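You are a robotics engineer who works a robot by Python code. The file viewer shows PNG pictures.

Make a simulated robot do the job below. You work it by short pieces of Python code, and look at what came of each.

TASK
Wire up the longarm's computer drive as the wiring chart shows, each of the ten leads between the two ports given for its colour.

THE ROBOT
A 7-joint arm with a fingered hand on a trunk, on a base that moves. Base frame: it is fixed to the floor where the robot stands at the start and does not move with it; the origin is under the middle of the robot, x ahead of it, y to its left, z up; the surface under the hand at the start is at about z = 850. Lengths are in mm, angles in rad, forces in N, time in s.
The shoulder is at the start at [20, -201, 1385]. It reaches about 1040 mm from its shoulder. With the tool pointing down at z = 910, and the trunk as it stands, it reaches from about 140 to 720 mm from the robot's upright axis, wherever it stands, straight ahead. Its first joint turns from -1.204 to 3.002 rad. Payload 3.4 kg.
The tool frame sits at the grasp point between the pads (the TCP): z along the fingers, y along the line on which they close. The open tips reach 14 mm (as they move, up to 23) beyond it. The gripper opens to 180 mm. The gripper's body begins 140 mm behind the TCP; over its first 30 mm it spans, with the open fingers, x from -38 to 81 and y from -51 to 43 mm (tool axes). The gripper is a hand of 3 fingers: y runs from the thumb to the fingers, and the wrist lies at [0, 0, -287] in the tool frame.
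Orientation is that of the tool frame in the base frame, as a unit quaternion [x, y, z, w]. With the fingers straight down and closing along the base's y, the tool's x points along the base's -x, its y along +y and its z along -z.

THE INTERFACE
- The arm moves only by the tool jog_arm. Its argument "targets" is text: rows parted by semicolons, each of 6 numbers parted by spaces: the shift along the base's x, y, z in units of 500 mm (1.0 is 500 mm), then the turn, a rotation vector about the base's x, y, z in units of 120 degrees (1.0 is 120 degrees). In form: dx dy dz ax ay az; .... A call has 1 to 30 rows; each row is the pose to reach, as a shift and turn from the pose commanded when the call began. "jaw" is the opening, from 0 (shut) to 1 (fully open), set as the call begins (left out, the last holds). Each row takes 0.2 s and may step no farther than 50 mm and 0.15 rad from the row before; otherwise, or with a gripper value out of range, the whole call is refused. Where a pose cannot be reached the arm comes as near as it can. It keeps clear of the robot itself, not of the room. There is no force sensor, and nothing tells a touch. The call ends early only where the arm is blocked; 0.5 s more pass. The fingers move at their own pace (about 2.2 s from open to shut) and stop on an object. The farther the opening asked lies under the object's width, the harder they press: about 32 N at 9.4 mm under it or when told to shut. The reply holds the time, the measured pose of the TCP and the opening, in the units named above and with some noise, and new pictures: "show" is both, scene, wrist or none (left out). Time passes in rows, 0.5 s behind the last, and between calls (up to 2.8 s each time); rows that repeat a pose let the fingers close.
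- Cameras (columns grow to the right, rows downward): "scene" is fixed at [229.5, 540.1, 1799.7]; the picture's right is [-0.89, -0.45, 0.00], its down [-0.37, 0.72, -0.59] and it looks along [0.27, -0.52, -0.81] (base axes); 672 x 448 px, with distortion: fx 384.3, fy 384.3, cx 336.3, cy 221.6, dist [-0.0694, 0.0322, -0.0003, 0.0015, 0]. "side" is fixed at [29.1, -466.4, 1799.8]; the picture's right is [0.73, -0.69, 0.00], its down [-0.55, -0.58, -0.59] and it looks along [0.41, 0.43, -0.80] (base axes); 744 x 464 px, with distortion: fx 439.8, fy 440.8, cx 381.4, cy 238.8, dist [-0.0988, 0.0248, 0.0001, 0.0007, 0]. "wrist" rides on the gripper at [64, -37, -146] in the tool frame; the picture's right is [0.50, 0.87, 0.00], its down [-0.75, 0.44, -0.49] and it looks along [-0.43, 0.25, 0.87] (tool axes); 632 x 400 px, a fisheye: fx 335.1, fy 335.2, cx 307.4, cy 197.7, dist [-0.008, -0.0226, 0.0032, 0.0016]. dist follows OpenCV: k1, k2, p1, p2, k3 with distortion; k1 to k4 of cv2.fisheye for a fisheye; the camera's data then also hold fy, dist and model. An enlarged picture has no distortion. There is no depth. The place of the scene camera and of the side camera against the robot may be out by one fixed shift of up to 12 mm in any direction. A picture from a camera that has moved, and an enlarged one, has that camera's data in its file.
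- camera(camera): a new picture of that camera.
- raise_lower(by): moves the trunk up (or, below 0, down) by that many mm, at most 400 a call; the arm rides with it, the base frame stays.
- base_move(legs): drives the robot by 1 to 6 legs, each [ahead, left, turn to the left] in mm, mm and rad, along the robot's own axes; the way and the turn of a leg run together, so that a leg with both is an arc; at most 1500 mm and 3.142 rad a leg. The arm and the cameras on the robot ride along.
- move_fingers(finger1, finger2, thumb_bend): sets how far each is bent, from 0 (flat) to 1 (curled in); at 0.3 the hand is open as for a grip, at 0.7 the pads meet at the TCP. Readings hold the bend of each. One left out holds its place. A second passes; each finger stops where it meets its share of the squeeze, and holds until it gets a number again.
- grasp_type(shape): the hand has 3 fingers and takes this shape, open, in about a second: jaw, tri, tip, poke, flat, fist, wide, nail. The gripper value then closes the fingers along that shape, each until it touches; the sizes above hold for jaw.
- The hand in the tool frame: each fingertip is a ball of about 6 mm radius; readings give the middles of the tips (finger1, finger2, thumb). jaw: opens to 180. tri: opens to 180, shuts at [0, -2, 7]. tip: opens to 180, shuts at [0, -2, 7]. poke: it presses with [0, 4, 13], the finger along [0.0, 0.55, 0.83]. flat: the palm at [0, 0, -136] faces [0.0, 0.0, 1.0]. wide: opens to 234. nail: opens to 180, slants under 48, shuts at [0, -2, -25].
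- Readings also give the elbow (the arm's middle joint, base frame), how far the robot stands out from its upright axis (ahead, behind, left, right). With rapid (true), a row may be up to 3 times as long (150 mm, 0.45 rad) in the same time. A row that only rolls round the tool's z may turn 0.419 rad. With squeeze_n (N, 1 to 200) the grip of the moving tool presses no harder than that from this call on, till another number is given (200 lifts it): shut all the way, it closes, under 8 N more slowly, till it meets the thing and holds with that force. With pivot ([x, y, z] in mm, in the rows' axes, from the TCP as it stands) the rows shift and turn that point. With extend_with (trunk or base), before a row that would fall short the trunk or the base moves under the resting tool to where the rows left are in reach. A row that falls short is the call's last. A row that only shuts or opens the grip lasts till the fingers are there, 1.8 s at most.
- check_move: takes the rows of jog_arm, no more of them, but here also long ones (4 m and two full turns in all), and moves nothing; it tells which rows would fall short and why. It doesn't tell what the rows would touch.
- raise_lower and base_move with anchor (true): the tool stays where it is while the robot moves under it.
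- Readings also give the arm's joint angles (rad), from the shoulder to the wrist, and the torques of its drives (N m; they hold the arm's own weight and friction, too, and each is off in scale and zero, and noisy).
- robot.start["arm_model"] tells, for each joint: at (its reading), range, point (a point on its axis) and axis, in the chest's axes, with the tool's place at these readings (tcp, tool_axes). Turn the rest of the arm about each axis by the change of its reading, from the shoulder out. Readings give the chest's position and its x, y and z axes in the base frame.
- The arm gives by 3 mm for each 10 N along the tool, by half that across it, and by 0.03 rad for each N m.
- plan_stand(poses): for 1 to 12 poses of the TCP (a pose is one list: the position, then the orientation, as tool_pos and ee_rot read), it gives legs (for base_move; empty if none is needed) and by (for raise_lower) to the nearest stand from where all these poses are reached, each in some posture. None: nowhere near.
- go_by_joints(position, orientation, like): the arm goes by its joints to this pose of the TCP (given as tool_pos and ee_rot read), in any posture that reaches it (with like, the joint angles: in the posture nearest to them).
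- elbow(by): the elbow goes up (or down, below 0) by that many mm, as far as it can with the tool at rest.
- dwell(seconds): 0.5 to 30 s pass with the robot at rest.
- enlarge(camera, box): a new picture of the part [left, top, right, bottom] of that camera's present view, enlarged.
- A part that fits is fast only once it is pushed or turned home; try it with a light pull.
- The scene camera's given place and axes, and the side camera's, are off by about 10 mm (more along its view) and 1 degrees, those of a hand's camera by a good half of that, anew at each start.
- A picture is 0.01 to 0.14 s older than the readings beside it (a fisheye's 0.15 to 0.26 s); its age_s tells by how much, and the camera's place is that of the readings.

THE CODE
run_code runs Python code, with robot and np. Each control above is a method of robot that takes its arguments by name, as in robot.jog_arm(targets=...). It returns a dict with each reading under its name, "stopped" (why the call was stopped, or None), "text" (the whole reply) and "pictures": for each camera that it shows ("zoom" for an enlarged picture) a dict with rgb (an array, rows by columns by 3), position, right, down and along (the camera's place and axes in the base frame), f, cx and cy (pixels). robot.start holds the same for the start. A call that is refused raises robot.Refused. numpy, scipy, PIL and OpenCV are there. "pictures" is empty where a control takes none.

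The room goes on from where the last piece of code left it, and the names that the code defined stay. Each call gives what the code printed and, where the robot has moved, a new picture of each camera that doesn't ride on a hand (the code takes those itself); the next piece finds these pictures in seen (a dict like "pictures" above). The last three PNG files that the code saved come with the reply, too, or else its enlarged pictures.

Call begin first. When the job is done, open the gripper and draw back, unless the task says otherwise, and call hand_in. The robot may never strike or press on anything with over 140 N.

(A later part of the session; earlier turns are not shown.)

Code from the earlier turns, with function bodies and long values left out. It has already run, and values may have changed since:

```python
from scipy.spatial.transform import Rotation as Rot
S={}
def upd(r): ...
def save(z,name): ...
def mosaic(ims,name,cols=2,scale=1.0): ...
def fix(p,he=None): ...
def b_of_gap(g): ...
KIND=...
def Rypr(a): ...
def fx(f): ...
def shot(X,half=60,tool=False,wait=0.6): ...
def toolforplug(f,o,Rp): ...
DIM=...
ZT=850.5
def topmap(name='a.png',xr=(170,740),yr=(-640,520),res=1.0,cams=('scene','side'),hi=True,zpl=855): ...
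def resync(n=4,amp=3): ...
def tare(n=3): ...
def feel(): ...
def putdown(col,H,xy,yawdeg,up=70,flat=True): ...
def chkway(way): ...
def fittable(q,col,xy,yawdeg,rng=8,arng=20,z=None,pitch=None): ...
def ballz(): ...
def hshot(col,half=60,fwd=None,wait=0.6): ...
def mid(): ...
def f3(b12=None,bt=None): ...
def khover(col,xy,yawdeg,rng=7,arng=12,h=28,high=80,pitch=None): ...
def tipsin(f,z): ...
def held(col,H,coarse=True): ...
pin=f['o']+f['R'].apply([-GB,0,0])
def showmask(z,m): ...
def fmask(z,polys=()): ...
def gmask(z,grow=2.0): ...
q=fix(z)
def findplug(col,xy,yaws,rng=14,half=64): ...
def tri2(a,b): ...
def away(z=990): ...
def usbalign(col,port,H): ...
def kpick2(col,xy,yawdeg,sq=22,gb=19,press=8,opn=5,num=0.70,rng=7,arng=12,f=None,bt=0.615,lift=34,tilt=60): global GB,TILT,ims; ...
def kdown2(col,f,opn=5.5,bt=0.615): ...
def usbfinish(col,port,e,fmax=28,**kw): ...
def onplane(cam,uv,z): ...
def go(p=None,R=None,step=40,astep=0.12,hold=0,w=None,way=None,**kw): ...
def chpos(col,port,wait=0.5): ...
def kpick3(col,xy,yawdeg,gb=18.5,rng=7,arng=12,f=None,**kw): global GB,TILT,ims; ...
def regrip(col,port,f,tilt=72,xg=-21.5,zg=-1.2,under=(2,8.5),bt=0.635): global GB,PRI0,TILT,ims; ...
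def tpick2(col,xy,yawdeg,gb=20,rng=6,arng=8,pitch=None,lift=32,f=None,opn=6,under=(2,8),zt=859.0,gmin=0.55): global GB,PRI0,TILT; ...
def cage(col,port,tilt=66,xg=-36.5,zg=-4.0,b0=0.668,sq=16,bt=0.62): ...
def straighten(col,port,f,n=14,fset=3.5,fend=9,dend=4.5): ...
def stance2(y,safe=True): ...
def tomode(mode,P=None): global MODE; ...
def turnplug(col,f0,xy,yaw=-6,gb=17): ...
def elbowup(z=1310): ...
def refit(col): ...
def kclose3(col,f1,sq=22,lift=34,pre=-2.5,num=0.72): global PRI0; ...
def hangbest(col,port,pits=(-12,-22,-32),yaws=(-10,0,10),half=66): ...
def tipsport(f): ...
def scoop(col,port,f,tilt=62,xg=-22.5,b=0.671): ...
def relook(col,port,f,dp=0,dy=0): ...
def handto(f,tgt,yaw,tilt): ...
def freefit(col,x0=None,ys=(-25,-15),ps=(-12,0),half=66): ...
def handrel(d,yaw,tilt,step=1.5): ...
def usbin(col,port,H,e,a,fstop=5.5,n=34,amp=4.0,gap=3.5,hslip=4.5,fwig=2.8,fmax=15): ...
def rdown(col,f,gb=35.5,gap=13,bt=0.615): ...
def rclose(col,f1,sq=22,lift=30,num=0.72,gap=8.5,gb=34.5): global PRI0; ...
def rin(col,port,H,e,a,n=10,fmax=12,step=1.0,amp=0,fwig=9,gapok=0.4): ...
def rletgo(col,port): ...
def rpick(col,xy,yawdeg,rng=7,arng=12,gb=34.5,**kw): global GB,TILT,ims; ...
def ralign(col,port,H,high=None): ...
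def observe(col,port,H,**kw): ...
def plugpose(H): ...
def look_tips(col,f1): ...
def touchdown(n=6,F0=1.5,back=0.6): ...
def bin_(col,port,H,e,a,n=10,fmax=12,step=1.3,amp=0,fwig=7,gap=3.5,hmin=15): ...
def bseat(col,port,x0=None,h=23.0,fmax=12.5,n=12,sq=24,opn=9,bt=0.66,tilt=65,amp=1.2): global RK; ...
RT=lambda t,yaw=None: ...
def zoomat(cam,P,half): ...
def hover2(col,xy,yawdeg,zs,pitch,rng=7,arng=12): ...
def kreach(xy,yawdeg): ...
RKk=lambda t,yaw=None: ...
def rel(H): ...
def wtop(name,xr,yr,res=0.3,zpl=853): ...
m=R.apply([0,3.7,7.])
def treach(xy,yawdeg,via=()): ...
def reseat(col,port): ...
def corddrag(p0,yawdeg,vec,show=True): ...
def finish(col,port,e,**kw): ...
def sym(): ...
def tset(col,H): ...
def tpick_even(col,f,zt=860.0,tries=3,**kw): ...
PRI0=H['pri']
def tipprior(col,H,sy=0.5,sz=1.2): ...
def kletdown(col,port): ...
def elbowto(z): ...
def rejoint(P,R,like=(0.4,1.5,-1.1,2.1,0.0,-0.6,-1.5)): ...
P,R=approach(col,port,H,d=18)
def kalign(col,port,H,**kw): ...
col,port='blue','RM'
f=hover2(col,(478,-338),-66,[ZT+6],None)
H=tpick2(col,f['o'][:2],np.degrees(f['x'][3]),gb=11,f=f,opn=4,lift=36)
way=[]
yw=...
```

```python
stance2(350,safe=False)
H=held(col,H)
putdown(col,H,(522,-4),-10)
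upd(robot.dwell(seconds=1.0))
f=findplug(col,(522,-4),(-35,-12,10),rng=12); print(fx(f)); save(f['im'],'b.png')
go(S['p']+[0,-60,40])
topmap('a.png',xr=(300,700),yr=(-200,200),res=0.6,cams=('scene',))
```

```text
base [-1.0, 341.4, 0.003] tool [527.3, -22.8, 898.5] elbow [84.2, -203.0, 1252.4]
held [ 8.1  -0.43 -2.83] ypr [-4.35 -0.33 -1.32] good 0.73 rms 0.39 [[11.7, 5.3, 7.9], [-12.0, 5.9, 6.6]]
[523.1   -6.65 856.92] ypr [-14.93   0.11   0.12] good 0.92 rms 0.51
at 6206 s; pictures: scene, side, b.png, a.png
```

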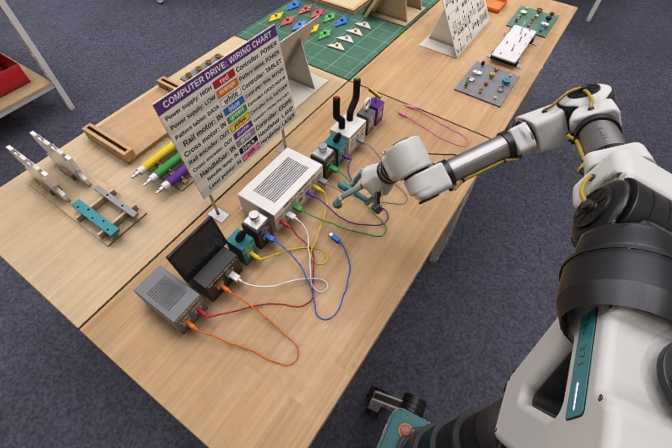

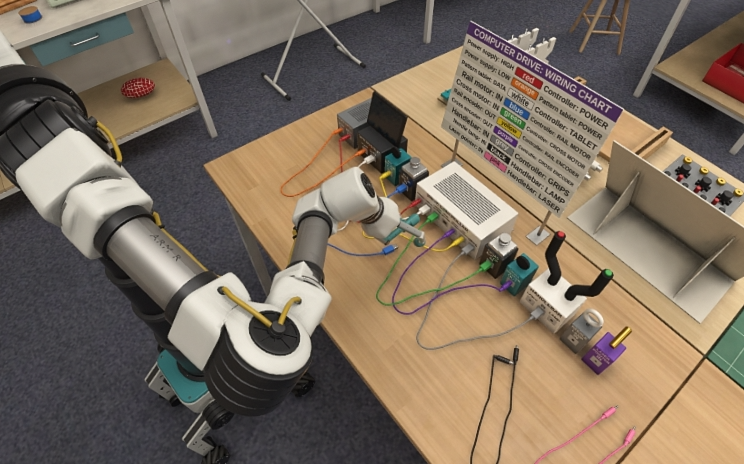

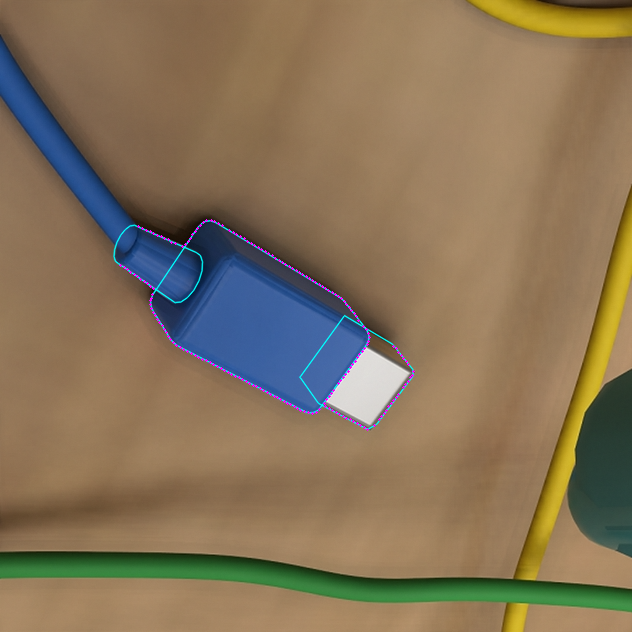

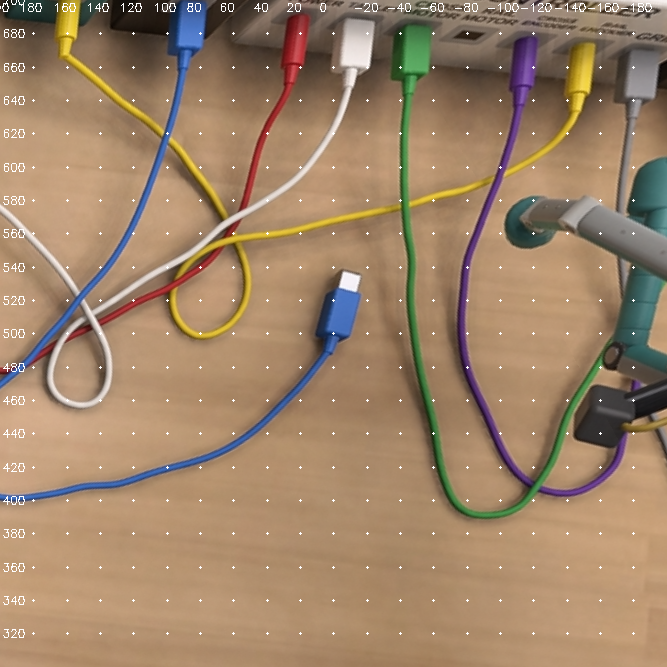

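```python
go(np.r_[S['p'][:2],1000]); stance2(430); tomode('K'); GB=20; TILT=np.radians(60)
print(kreach((523,-6.6),-15))
H=kpick3(col,(523,-6.6),-15,gb=20,sq=27,num=0.74); print(S['last']['joint angles'], S['last']['elbow'], sym())
```

```text
base [-3.6, 437.2, -0.006] tool [504.2, 31.3, 1002.0] elbow [59.5, -137.1, 1353.0]
every row is in reach
hover [523.86  -4.17 856.92] ypr [-15.04   0.13  -0.07] good 0.92 rms 0.42 sync [ 0.34 10.57  3.28] elbow [63.7, -116.1, 1285.1]
down [525.48  -4.33 856.94] ypr [-15.38  -0.4    0.03] good 0.60 rms 0.51 [[-22.2, -17.5, 0.8], [-22.7, 16.7, 1.9]]  -1.6 -3.9
[[15.0, 9.1, 6.6], [-14.4, 7.9, 7.0]] [ 0.2  0.  -0.2] -0.6 0.2 -0.7 0.1 -2.7 tips [[-23.2, -15.6, 1.2], [-22.1, 12.9, 1.1]] g 0.72 [ 0.3  0.1 -1.4]
[[-0.7, 3.9, 0.9], [9.6, -7.3, -3.9]] [ 2.2 -0.  -1.5]
[[-0.7, 3.9, 0.9], [8.4, -7.2, -3.3]]
held [14.95 -9.59  6.35] ypr [-20.63  13.38  -0.86] good 0.07 rms 0.60 tips in plug [[-20.1, 3.3, -4.4], [-18.0, -4.7, 8.0]] [[-0.7, 3.9, 0.9], [8.4, -7.2, -3.3]]
[0.26, 1.255, -1.332, 1.796, -0.737, -0.895, -0.88] [63.7, -116.7, 1279.6] False
at 6255 s; pictures: scene, side, a.png
```

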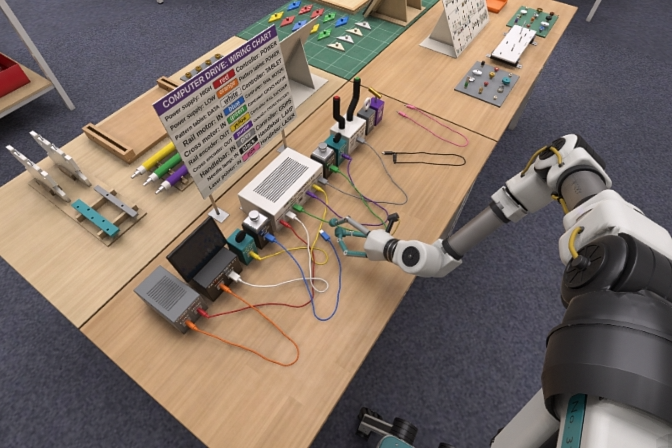

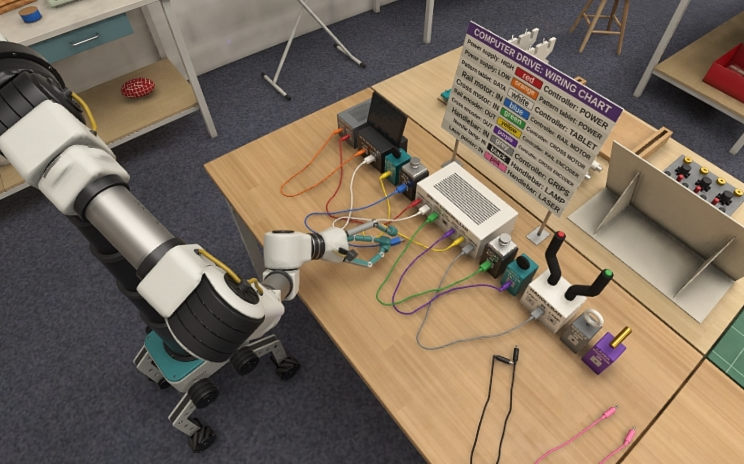

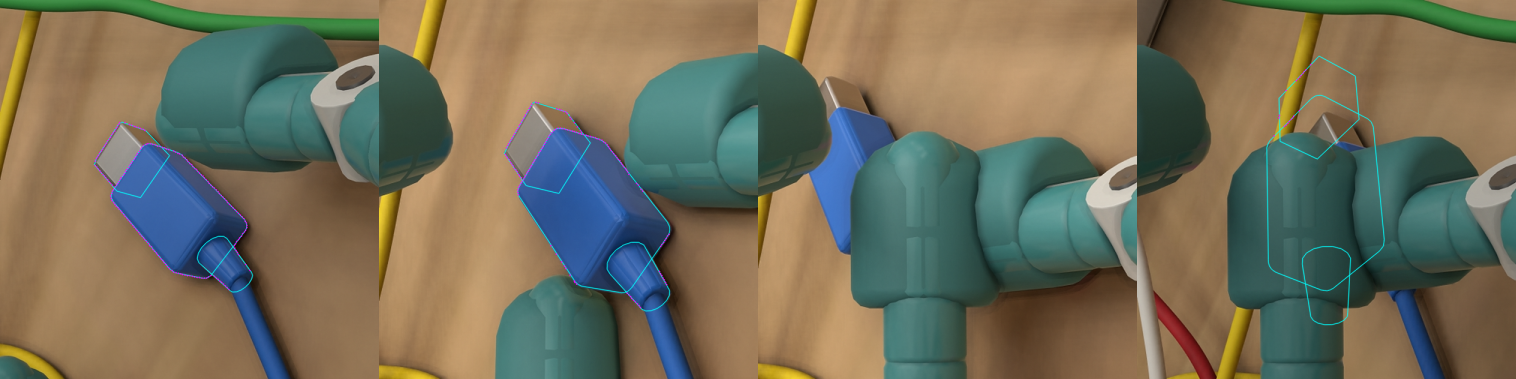

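```python
f3(0.56,0.56); go(S['p']+[0,0,15],hold=1); print(resync())
f=findplug(col,(541,-12),(-25,-5,15),rng=14); print(fx(f)); save(f['im'],'a.png'); print(DIM['usbb'])
```

```text
[-0.11  0.22  0.01]
[552.78   1.62 856.91] ypr [-23.18   0.2    0.01] good 0.85 rms 0.39
{'w': 15.915193919424011, 'h': 12.827606007309894, 'l': 12.23262404396531, 'pw': 12, 'ph': 8, 'c': 1.7, 'cw': 1.1, 'rr': 2.0, 'L': 28, 'r1': 3.8, 'r2': 2.8, 'rl': 10.0}
at 6259 s; pictures: scene, side, a.png
```

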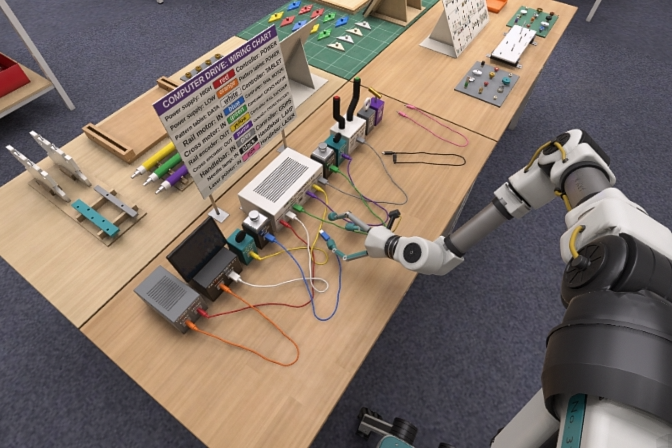

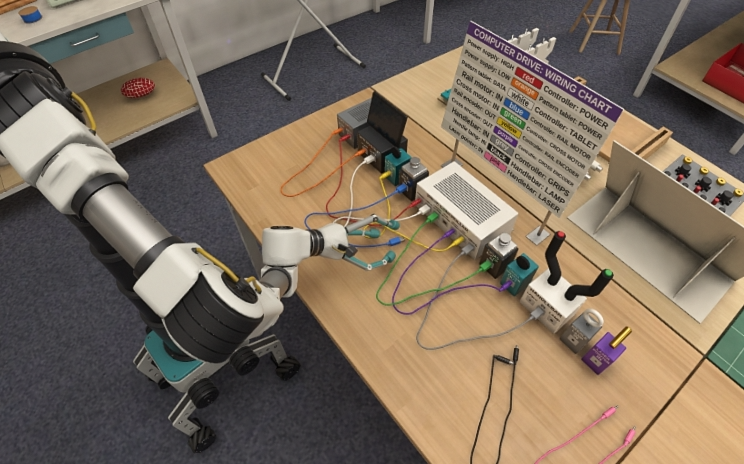

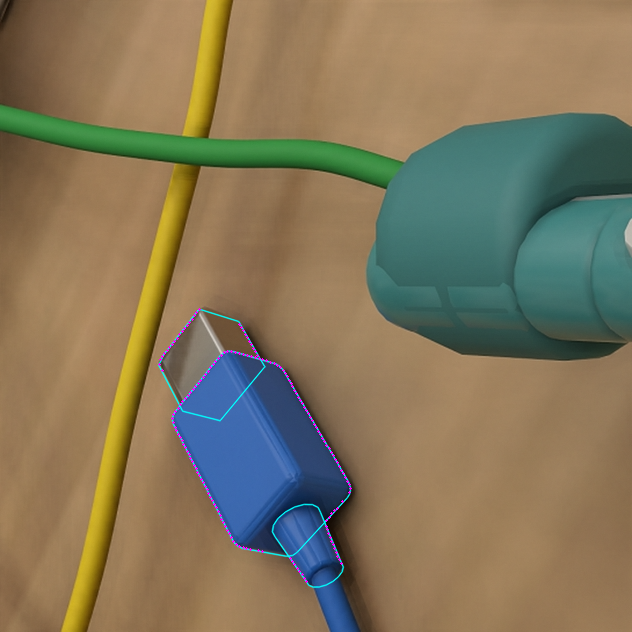

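```python
H=kpick3(col,(552.8,1.6),-23,gb=18,sq=27,num=0.74); print(S['last']['joint angles'], S['last']['elbow'], sym())
```

```text
hover [552.48   0.92 856.9 ] ypr [-23.27   0.18   0.11] good 0.72 rms 0.47 sync [-0.05 -0.21 -0.19] elbow [85.8, -93.8, 1246.3]
down [553.59   0.22 856.9 ] ypr [-23.52  -0.05  -0.04] good 0.86 rms 0.37 [[-19.9, -17.8, 0.5], [-19.0, 16.2, -0.8]]  -0.2 -3.3
[[16.7, 9.0, 7.2], [-14.6, 7.8, 7.4]] [ 0.5 -0.2 -0.2] 0.1 0.5 -0.4 0.5 -1.0 -3.7 tips [[-21.5, -18.7, 1.2], [-25.2, 13.5, 1.1]] g 0.71 [-0.4 -1.  -2.8]
[[0.9, 5.3, 1.6], [-1.2, -6.3, 2.3]] [-0.6  0.1  0.4]
[[2.0, 4.6, 1.9], [1.9, -5.7, 1.2]]
held [19.45 -9.51 12.13] ypr [-19.81 -19.05   0.08] good 0.05 rms 0.40 tips in plug [[-24.2, -0.4, 1.4], [-17.2, 1.2, 8.8]] [[2.0, 4.6, 1.9], [1.9, -5.7, 1.2]]
[0.328, 1.124, -1.316, 1.78, -0.543, -1.052, -1.021] [87.2, -96.4, 1241.2] False
at 6288 s; pictures: scene, side, a.png
```

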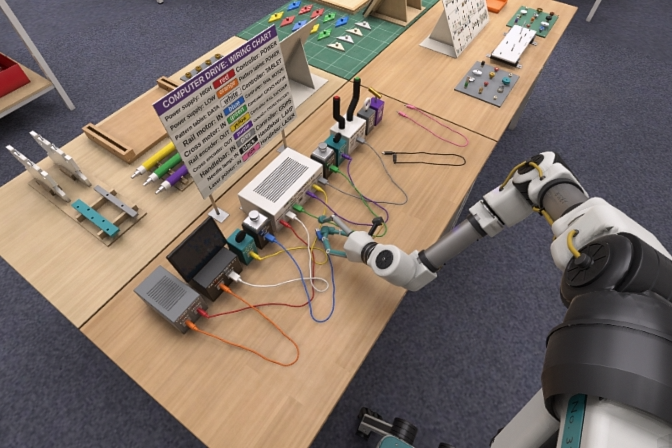

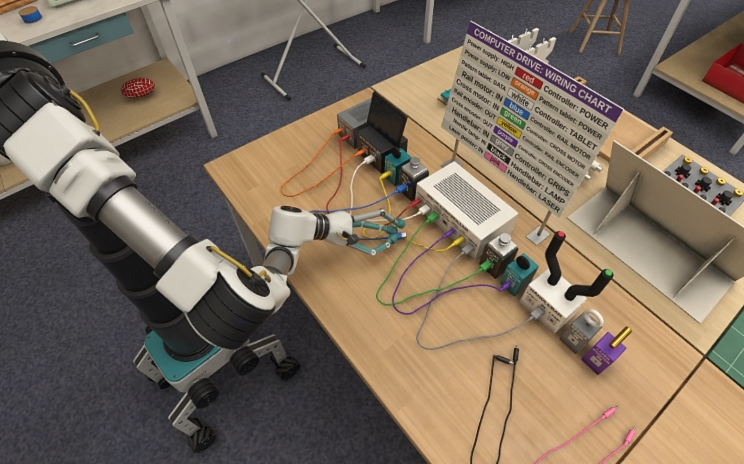

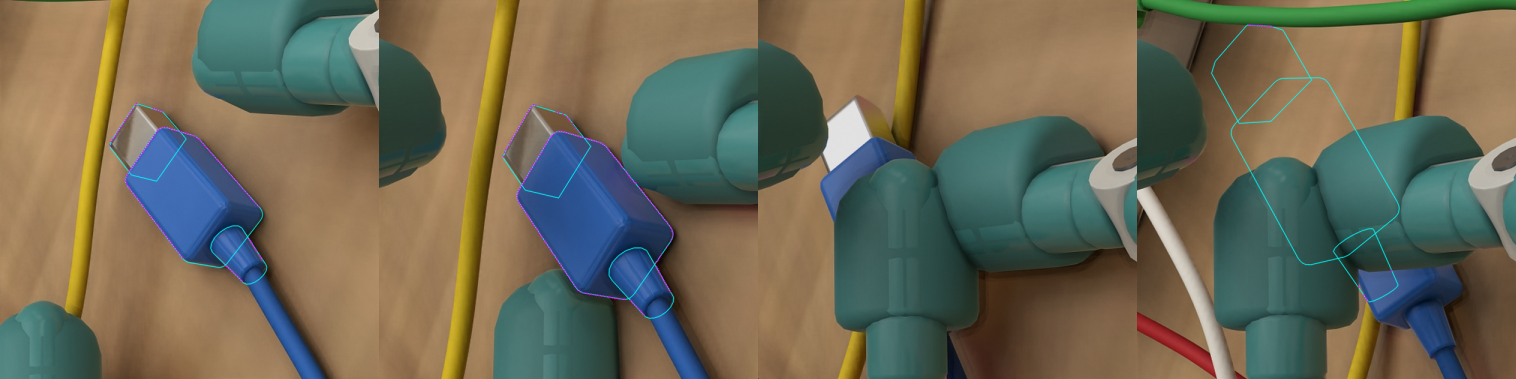

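```python
f3(0.56,0.56); go(S['p']+[0,0,15],hold=1); print(resync())
p,z=shot([575,0,ZT+6],100,wait=0.5); save(z['rgb'],'a.png')
topmap('b.png',xr=(460,680),yr=(-120,120),res=0.4,cams=('side','scene'))
```

```text
[-0.15 -0.09  0.39]
at 6292 s; pictures: scene, side, a.png, b.png
```

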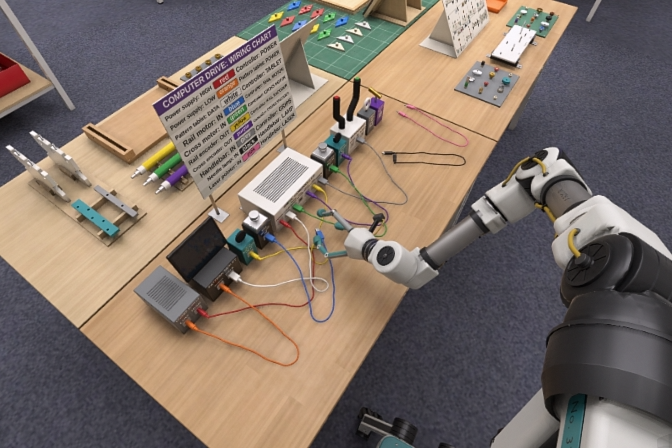

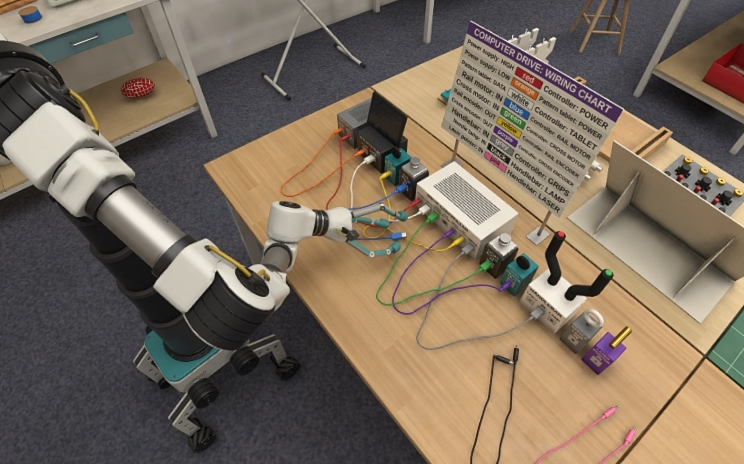

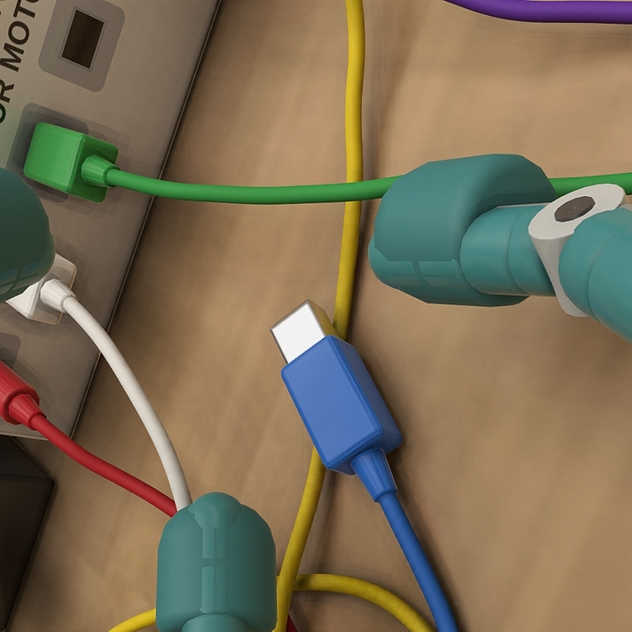

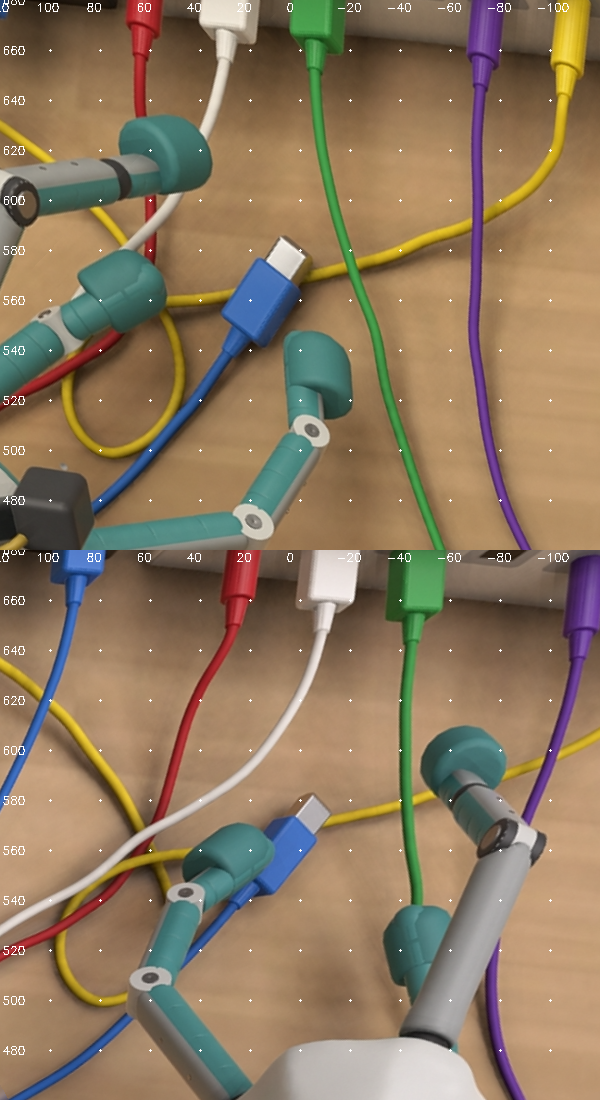

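```python
p,z=shot([560,10,ZT+8],64,wait=0.3); q=fix(z)
f=max([fittable(q,col,(570,6),-32,rng=8,arng=8,z=zz,pitch=[pt]) for zz,pt in [(ZT+10,-8),(ZT+12,-12),(ZT+14,-16)]],key=lambda f:f['good']); print(fx(f)); save(f['im'],'b.png')
pin=f['o']+f['R'].apply([-41,0,0]); print(pin); yw=np.degrees(f['x'][3])
R=RKk(50,yw-3); m=np.array([0,4.5,7.]); pin[2]=ZT+7.5; P=pin-R.apply(m)
print(chkway([(P+[0,0,30],R),(P,R),(P+[-45,-15,0],R)]))
go(P+[0,0,30],R); f3(b_of_gap(12),0.56); tare(1); go(P+[0,0,3],R,step=5,hold=1); print(feel())
p,z=hshot(col); save(z['rgb'],'a.png')
```

```text
Traceback (most recent call last):
  File "code417", line 1, in <module>
    p,z=shot([560,10,ZT+8],64,wait=0.3); q=fix(z)
        ~~~~^^^^^^^^^^^^^^^^^^^^^^^^^^^
  File "code19", line 13, in shot
    if wait: upd(robot.dwell(seconds=wait))
                 ~~~~~~~~~~~^^^^^^^^^^^^^^
Refused: 0.3 is not a number from 0.5 to 30
at 6292 s; pictures: none, as the robot has not moved
```

```python
p,z=shot([560,10,ZT+8],64,wait=0.5); q=fix(z)
f=max([fittable(q,col,(570,6),-32,rng=8,arng=8,z=zz,pitch=[pt]) for zz,pt in [(ZT+10,-8),(ZT+12,-12),(ZT+14,-16)]],key=lambda f:f['good']); print(fx(f)); save(f['im'],'b.png')
pin=f['o']+f['R'].apply([-41,0,0]); print(pin); yw=np.degrees(f['x'][3])
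assert f['good']>0.5
R=RKk(50,yw-3); m=np.array([0,4.5,7.]); pin[2]=ZT+7.5; P=pin-R.apply(m)
print(chkway([(P+[0,0,30],R),(P,R),(P+[-45,-15,0],R)]))
go(P+[0,0,30],R); f3(b_of_gap(12),0.56); tare(1); go(P+[0,0,3],R,step=5,hold=1); print(feel())
p,z=hshot(col); save(z['rgb'],'a.png')
```

```text
[565.48   4.92 860.5 ] ypr [-38.22  -4.96   0.03] good 0.47 rms 0.46
[533.39  30.19 856.95]
Traceback (most recent call last):
  File "code418", line 4, in <module>
    assert f['good']>0.5
           ^^^^^^^^^^^^^
AssertionError
at 6293 s; pictures: scene, side, b.png
```

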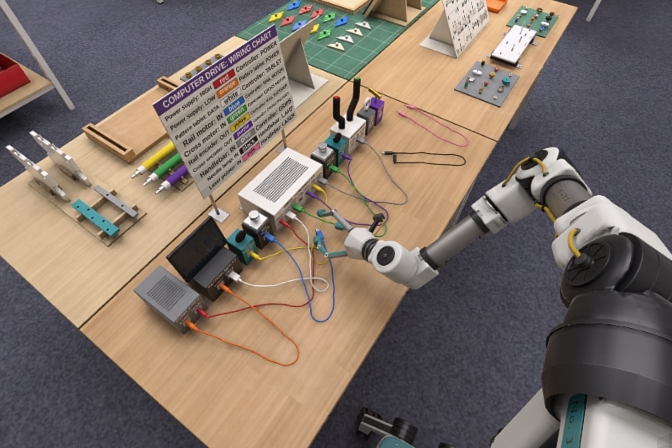

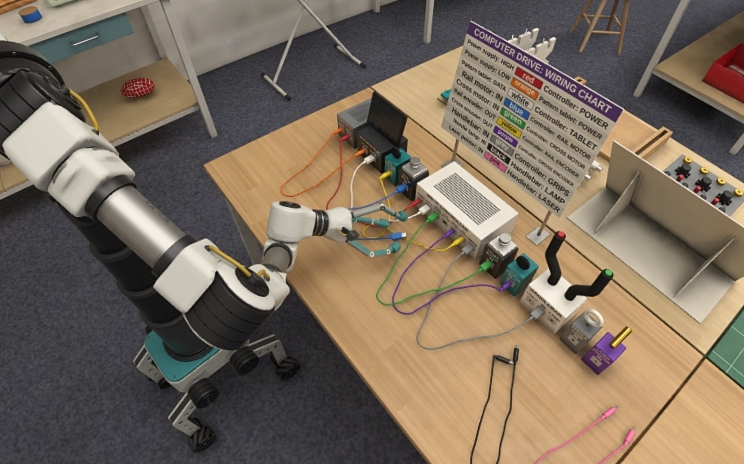

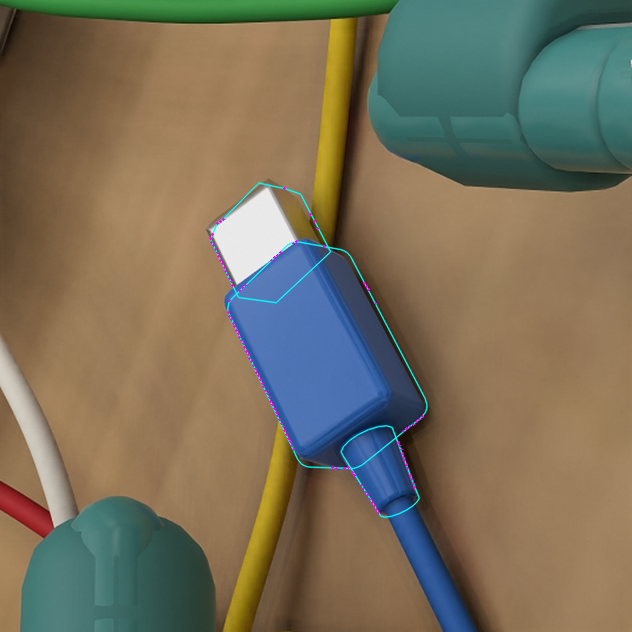

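```python
R=RKk(50,yw+2); m=np.array([0,4.5,7.]); pin[2]=ZT+7.5; P=pin-R.apply(m)
print(chkway([(P+[0,0,30],R),(P,R),(P+[-45,-15,0],R)]))
go(P+[0,0,30],R); f3(b_of_gap(12),0.56); tare(1); go(P+[0,0,2],R,step=5,hold=1); print(feel(),ballz()-ZT)
p,z=hshot(col); save(z['rgb'],'a.png')
```

```text
every row is in reach
[ 0.48 -0.85 -2.5 ] [5.97 8.43]
at 6297 s; pictures: scene, side, a.png
```

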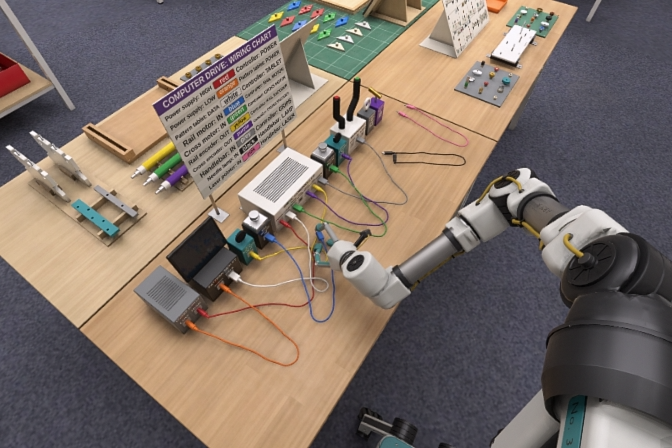

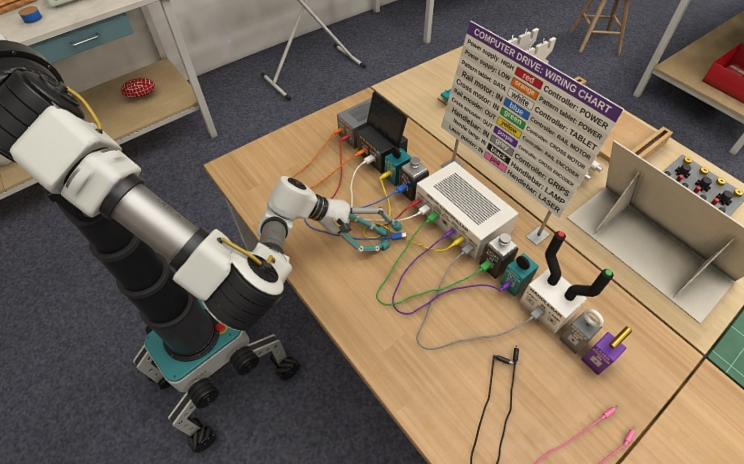

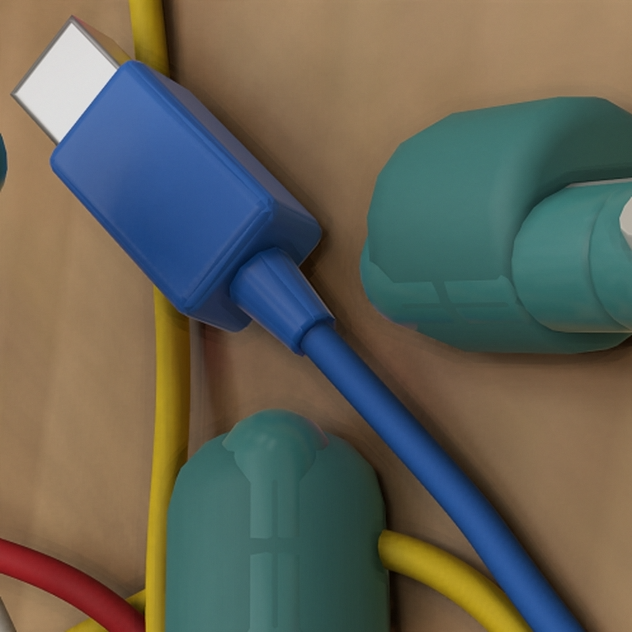

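```python
go(hold=1,squeeze_n=8); r=f3(0.703); print(r['fingertips'][:2])
go(S['p']+[0,0,5],step=3,hold=1)
R2=RKk(50,-18); P2=np.array([482,12,ZT+10.5])-R2.apply(m); print(chkway([(P2,R2)]))
go(P2,R2,step=6,astep=0.04,hold=1); go(P2-[0,0,2],hold=1)
p,z=hshot(col); ims=[z['rgb']]
f3(b_of_gap(14)); go(S['p']+[0,0,35],step=10,hold=1); f3(0.56)
f=findplug(col,(523,0),(-35,-18),rng=12); print(fx(f)); mosaic(ims+[f['im']],'a.png')
```

```text
[[7.9, 4.1, 7.5], [-7.6, 2.8, 7.5]]
every row is in reach
[510.74 -12.72 856.91] ypr [-28.97   0.01  -0.01] good 0.11 rms 0.61
at 6307 s; pictures: scene, side, a.png
```

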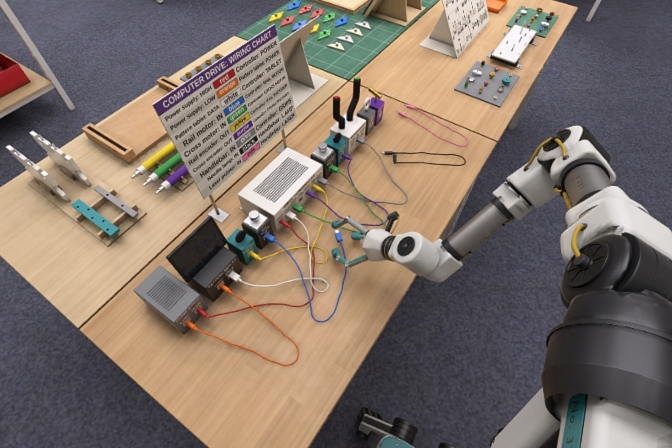

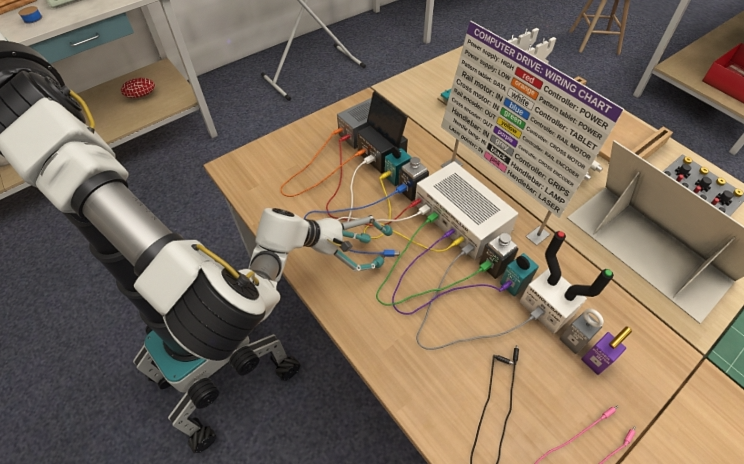

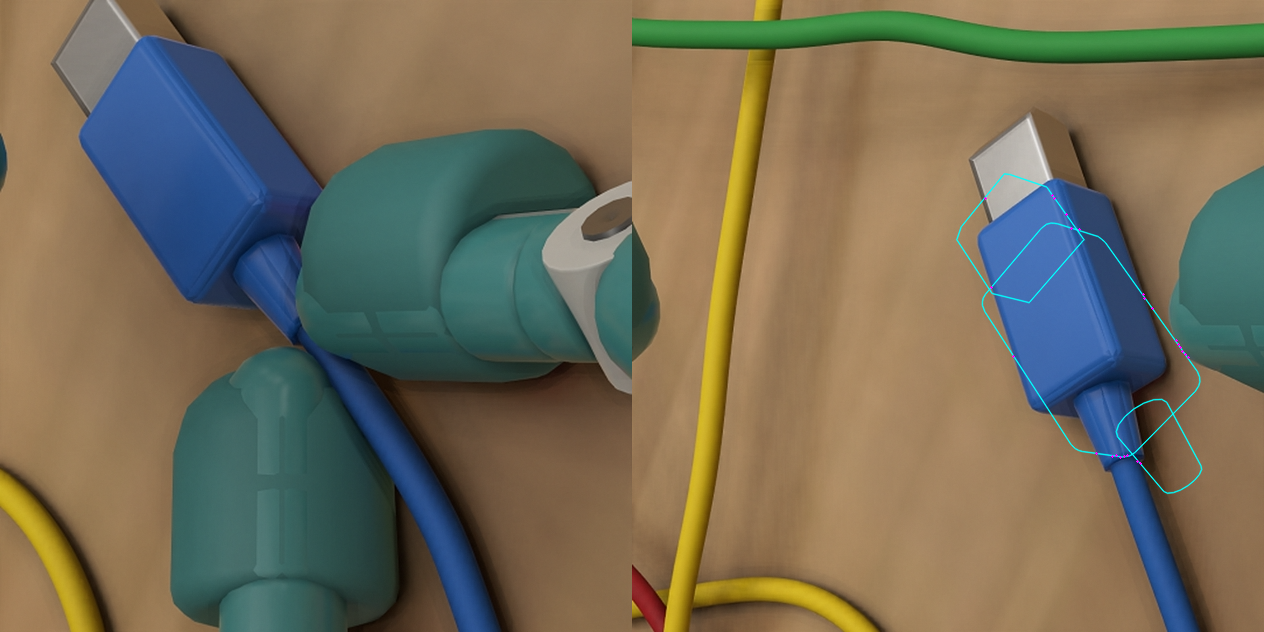

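```python
f=findplug(col,(514,-22),(-50,-38),rng=10); print(fx(f)); assert f['good']>0.6
def kclose4(col,f1,sq=27,lift=34,num=0.74,want=-19.3,tol=1.5):
    global PRI0,ims
    w=DIM[KIND[col]]['w']; go(hold=1,squeeze_n=10); f2=f1
    for it in range(4):
        for k in range(7):
            F=feel()
            if F[2]<-1.8: break
            go(S['p']+[0,0,-0.7],hold=1)
        go(S['p']+[0,0,0.6],hold=1)
        r=f3(b_of_gap(w+2.5)); go(S['p']+[0,0,-0.6],hold=1)
        p,z=hshot(col); f2=fittable(fix(z),col,f2['o'][:2],np.degrees(f2['x'][3]),rng=4,arng=6,z=f1['o'][2]); T=tipsin(f2,z)[:2]; m=T.mean(0)
        print('tips',np.round(T,1).tolist(),'g %.2f'%f2['good'],np.round(feel(),1),r['fingertips'][:2])
        dyaw=np.arctan2(T[0,0]-T[1,0],T[1,1]-T[0,1])
        if abs(m[0]-want)<tol and abs(dyaw)<0.07 and abs(m[1])<1.5: break
        if it==3: save(f2['im'],'a.png'); raise Exception('not centred')
        f3(b_of_gap(w+5.5)); go(S['p']+[0,0,1.5],hold=1); d=f2['R'].apply([want-m[0],-m[1],0]); d[2]=0
        c=S['p']+S['R'].apply(mid()); Rn=Rot.from_rotvec([0,0,-dyaw*0.8])*S['R']; go(c+d-Rn.apply(mid()),Rn,step=2,hold=1)
    ims.append(f2['im']); go(hold=1,squeeze_n=sq)
    r=f3(num); print(r['fingertips'][:2],np.round(feel(),1)); p,z=hshot(col,wait=0.6); ims.append(z['rgb']); print(S['last']['fingertips'][:2])
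    go(S['p']+[0,0,6],step=2); r=go(S['p']+[0,0,lift-8],step=6,hold=2)
    H=refit(col); PRI0=H['pri']; ims.append(H['im']); mosaic(ims,'a.png',cols=4,scale=0.6); return H
GB=17.5; TILT=np.radians(60); S['gw']=None
print(kreach(f['o'][:2],np.degrees(f['x'][3])))
f=khover(col,f['o'][:2],np.degrees(f['x'][3]),rng=4,arng=6,high=45); ims=[f['im']]; assert f['good']>0.5
f1=kdown2(col,f)
H=kclose4(col,f1); print(sym())
```

```text
[513.49 -19.67 856.91] ypr [-44.64   0.03  -0.  ] good 0.75 rms 0.37
every row is in reach
hover [514.3  -20.21 856.92] ypr [-45.04   0.05  -0.07] good 0.91 rms 0.49 sync [-0.13 -0.88 -0.79] elbow [104.2, -67.9, 1207.8]
down [513.46 -20.54 856.94] ypr [-45.06  -0.2   -0.05] good 0.82 rms 0.48 [[-18.5, -17.0, 0.9], [-18.6, 16.6, 1.0]]  -0.4 -3.2
tips [[-17.2, -15.0, 0.3], [-17.7, 15.4, -0.2]] g 0.72 [-0.7  0.3 -0.7] [[15.1, 8.2, 7.4], [-15.6, 8.1, 7.9]]
tips [[-19.2, -14.3, 0.7], [-22.7, 15.0, 1.0]] g 0.77 [-0.5  0.4 -0.1] [[16.1, 9.1, 8.3], [-14.4, 7.7, 7.4]]
tips [[-20.5, -15.2, 1.3], [-17.9, 14.6, 2.0]] g 0.73 [-0.8  0.8  0.5] [[15.2, 8.9, 7.0], [-14.7, 7.6, 7.7]]
tips [[-18.9, -14.0, 1.1], [-19.7, 15.5, 1.3]] g 0.74 [-0.3  0.3  0.1] [[14.5, 8.4, 7.3], [-14.9, 9.1, 7.3]]
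[[11.4, 0.3, 5.7], [-12.1, 1.3, 4.7]] [-0.7  0.5  0.4]
[[11.4, 0.3, 5.7], [-12.1, 1.3, 4.7]]
held [22.11 -0.16  5.79] ypr [-0.64 -3.27 -1.07] good 0.68 rms 0.41 tips in plug [[-19.1, -11.5, 2.5], [-20.8, 12.0, 2.6]] [[11.4, 0.3, 5.7], [-12.1, 1.3, 4.7]]
True
at 6356 s; pictures: scene, side, a.png
```

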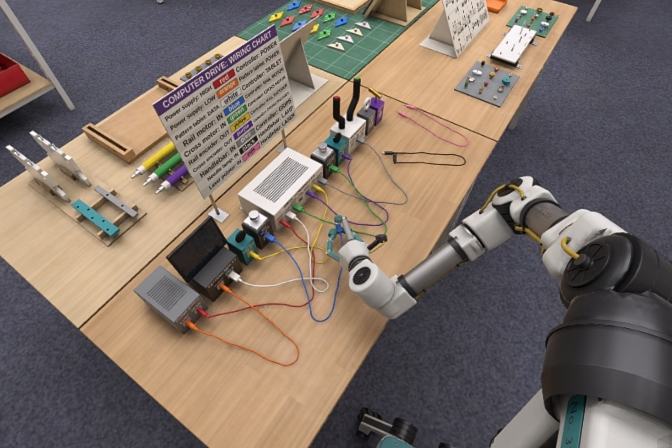

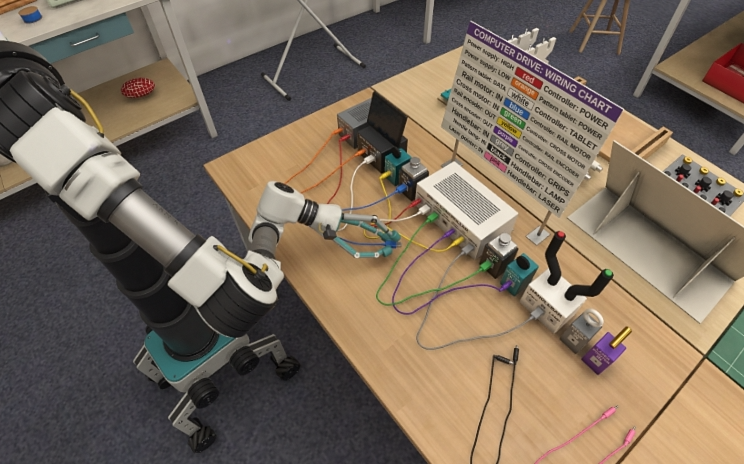

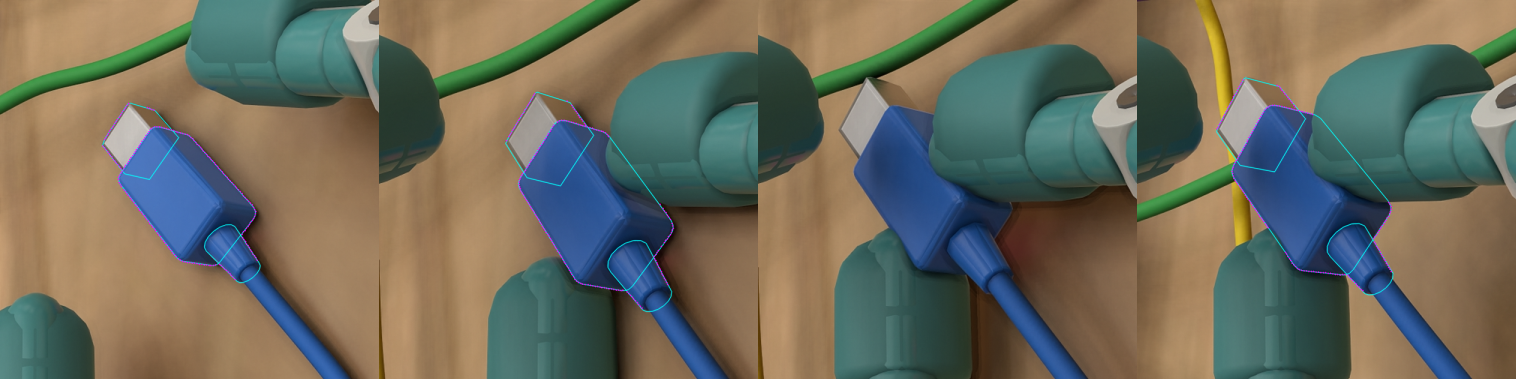

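```python
print(S['last']['fingertips'], col, port)
H,e,a=kalign(col,port,H,high=925)
print(S['last']['joint angles'],S['last']['fingertips'])
p=robot.camera(camera='wrist')['pictures']['wrist']; save(p['rgb'],'b.png')
```

```text
[[11.4, 0.3, 5.7], [-12.1, 1.3, 4.7], [-0.4, -26.1, 6.9]] blue RM
e [-17.1    1.56   0.79] ang [ 0.3 -0.8 -1.5] hand 22.4 [0.2 4.5] [-0.3 -4. ] g 0.67 ncc 0.93 F [-1.3  0.1  1. ]
e [-9.57  0.2  -0.02] ang [ 0.3 -0.8 -1.4] hand 22.5 [0.3 4.3] [-0.4 -4. ] g 0.67 ncc 0.89 F [0.1 0.1 0.3]
e [-4.05 -0.42 -0.47] ang [ 0.3 -0.7 -1.5] hand 22.5 [0.3 4.3] [-0.4 -4. ] g 0.68 ncc 0.92 F [ 0.7  0.  -0.1]
e [-3.78 -0.05  0.33] ang [ 0.2 -0.8 -1.5] hand 22.5 [0.3 4.4] [-0.4 -3.9] g 0.67 ncc 0.93 F [ 1.4  0.4 -0.6]
e [-2.52  0.27 -0.4 ] ang [ 0.2  0.1 -0.2] hand 22.5 [0.3 4.3] [-0.4 -4.1] g 0.68 ncc 0.88 F [ 1.   0.2 -0.4]
[0.447, 1.18, -1.229, 1.396, -0.759, -0.321, -0.89] [[11.7, 0.1, 6.1], [-12.1, 1.3, 4.7], [-0.4, -26.1, 6.9]]
at 6371 s; pictures: scene, side, c.png, b.png
```

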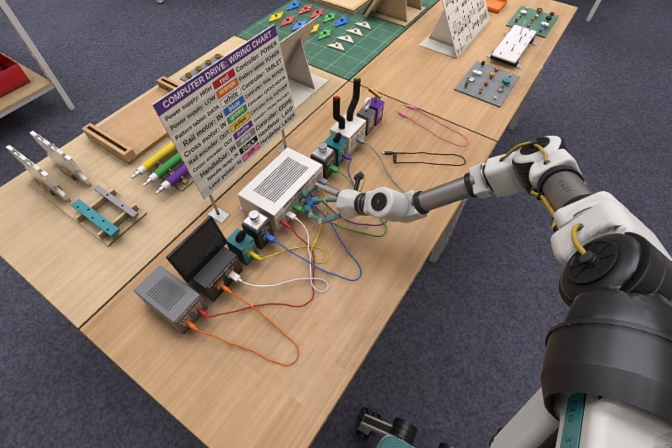

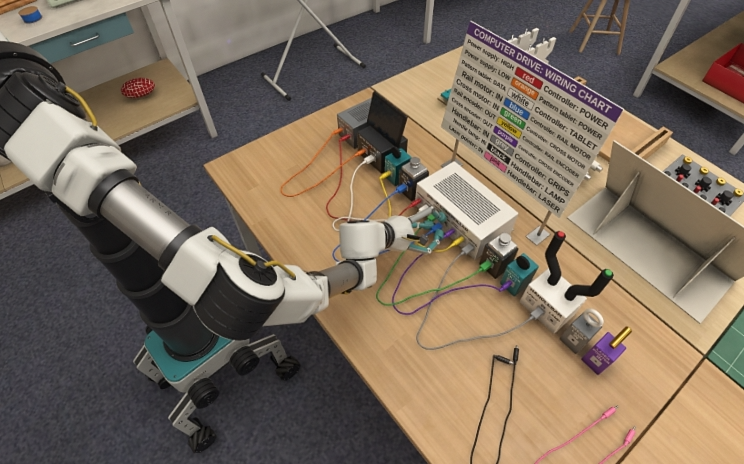

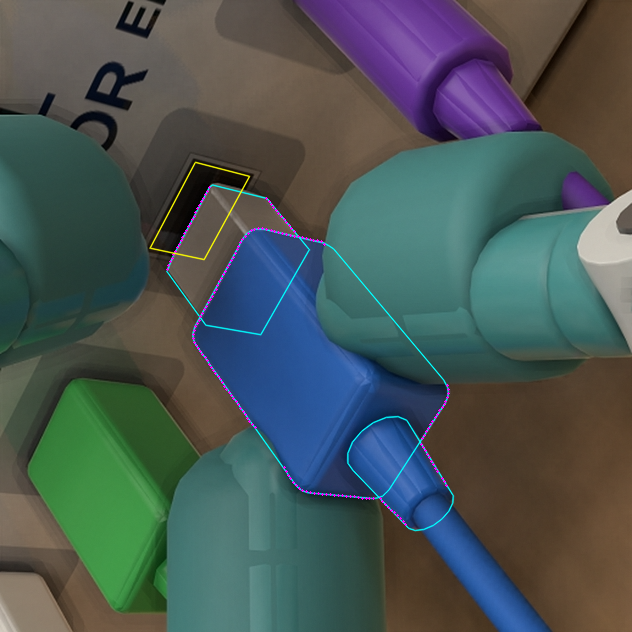

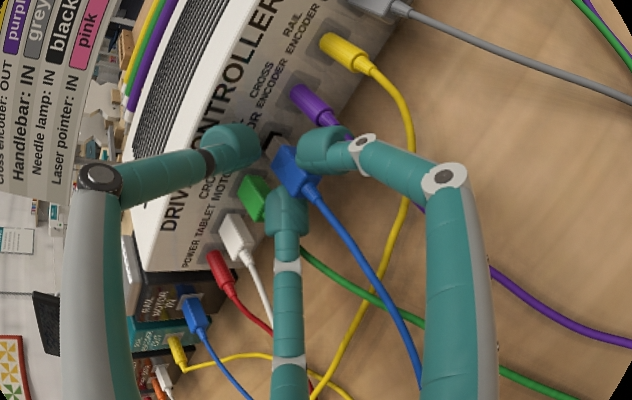

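```python
tare(2)
H,e,a=bin_(col,port,H,e,a,n=16,fmax=10,step=1.3,amp=1.0,fwig=7,gap=5.5,hmin=18)
```

```text
[-2.3 -0.5 0.5 a0,0,-0 h22.6 z4.2 F1.1] [-1.5 0.2 0.2 a0,0,-0 h22.7 z4.2 F0.5] [-1.1 0.2 -0.2 a1,1,-0 h22.4 z4.5 F3.2] [-0.4 -0.0 0.1 a1,1,0 h22.4 z4.5 F0.6] [0.4 -0.5 -0.4 a1,1,-0 h22.3 z4.5 F3.2] [1.2 -0.2 -0.3 a1,1,0 h22.3 z4.5 F3.8] [1.9 -0.0 -0.2 a1,0,-0 h22.0 z4.5 F4.6] [2.4 0.1 -0.2 a1,0,-0 h21.9 z4.4 F7.3] [3.3 0.2 -0.3 a1,-1,-1 h21.7 z4.3 F6.7] [4.0 0.2 -0.2 a1,-1,-1 h21.5 z4.2 F10.4] [[12.2, 0.5, 6.1], [-12.1, 1.3, 4.7], [-0.4, -26.1, 6.9]] g 0.66 ncc 0.96
at 6378 s; pictures: scene, side, a.png
```

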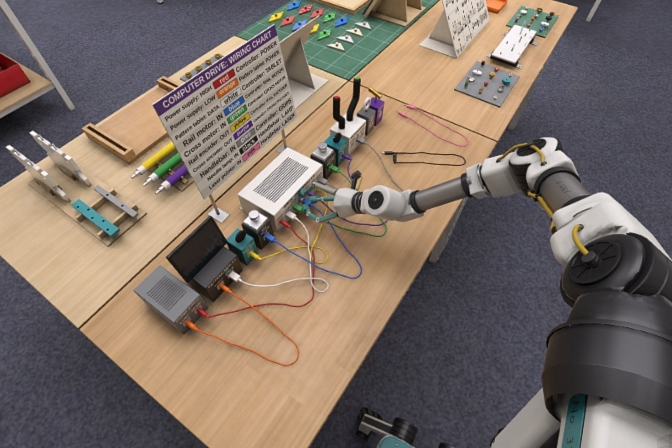

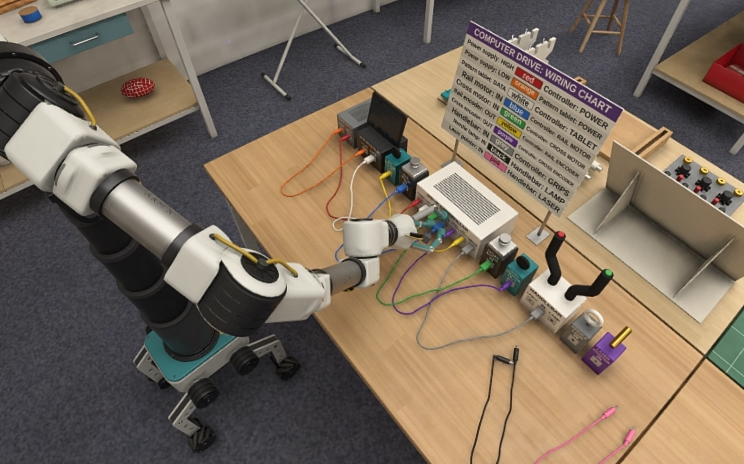

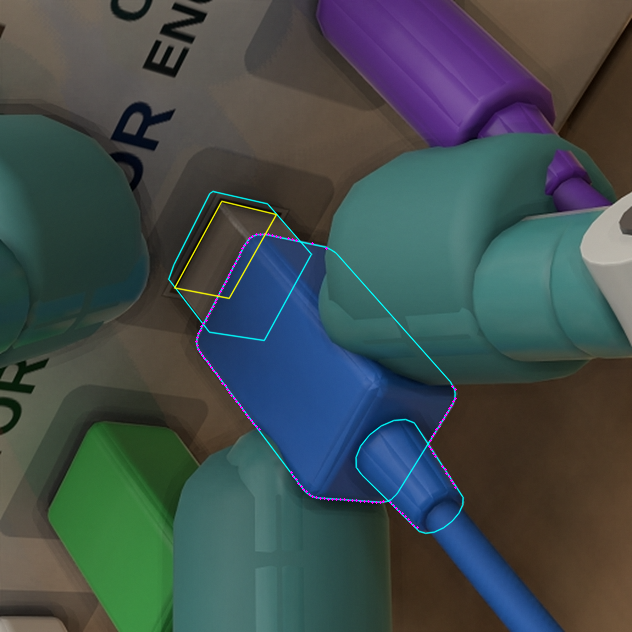

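```python
H,e,a=bin_(col,port,H,e,a,n=5,fmax=14,step=1.3,amp=1.0,fwig=7,gap=6.2,hmin=18); print(H['F'])
```

```text
[6.0 0.2 -0.1 a1,-1,-1 h21.5 z4.3 F8.0] [6.0 0.1 -0.1 a1,-1,-1 h21.5 z4.3 F11.0] [6.3 0.2 -0.2 a1,-1,-1 h21.3 z4.2 F11.9]e [ 6.53  0.22 -0.1 ] ang [ 0.6 -0.5 -0.8] hand 21.1 [-0.2  4.2] [-0.1 -4.8] g 0.69 ncc 0.98 F [ 9.9  1.3 -2. ]
 [[12.2, 0.5, 6.1], [-11.7, 1.9, 4.9], [-0.4, -26.1, 6.9]] g 0.69 ncc 0.98
[ 9.88  1.35 -2.05]
at 6381 s; pictures: scene, side, a.png
```

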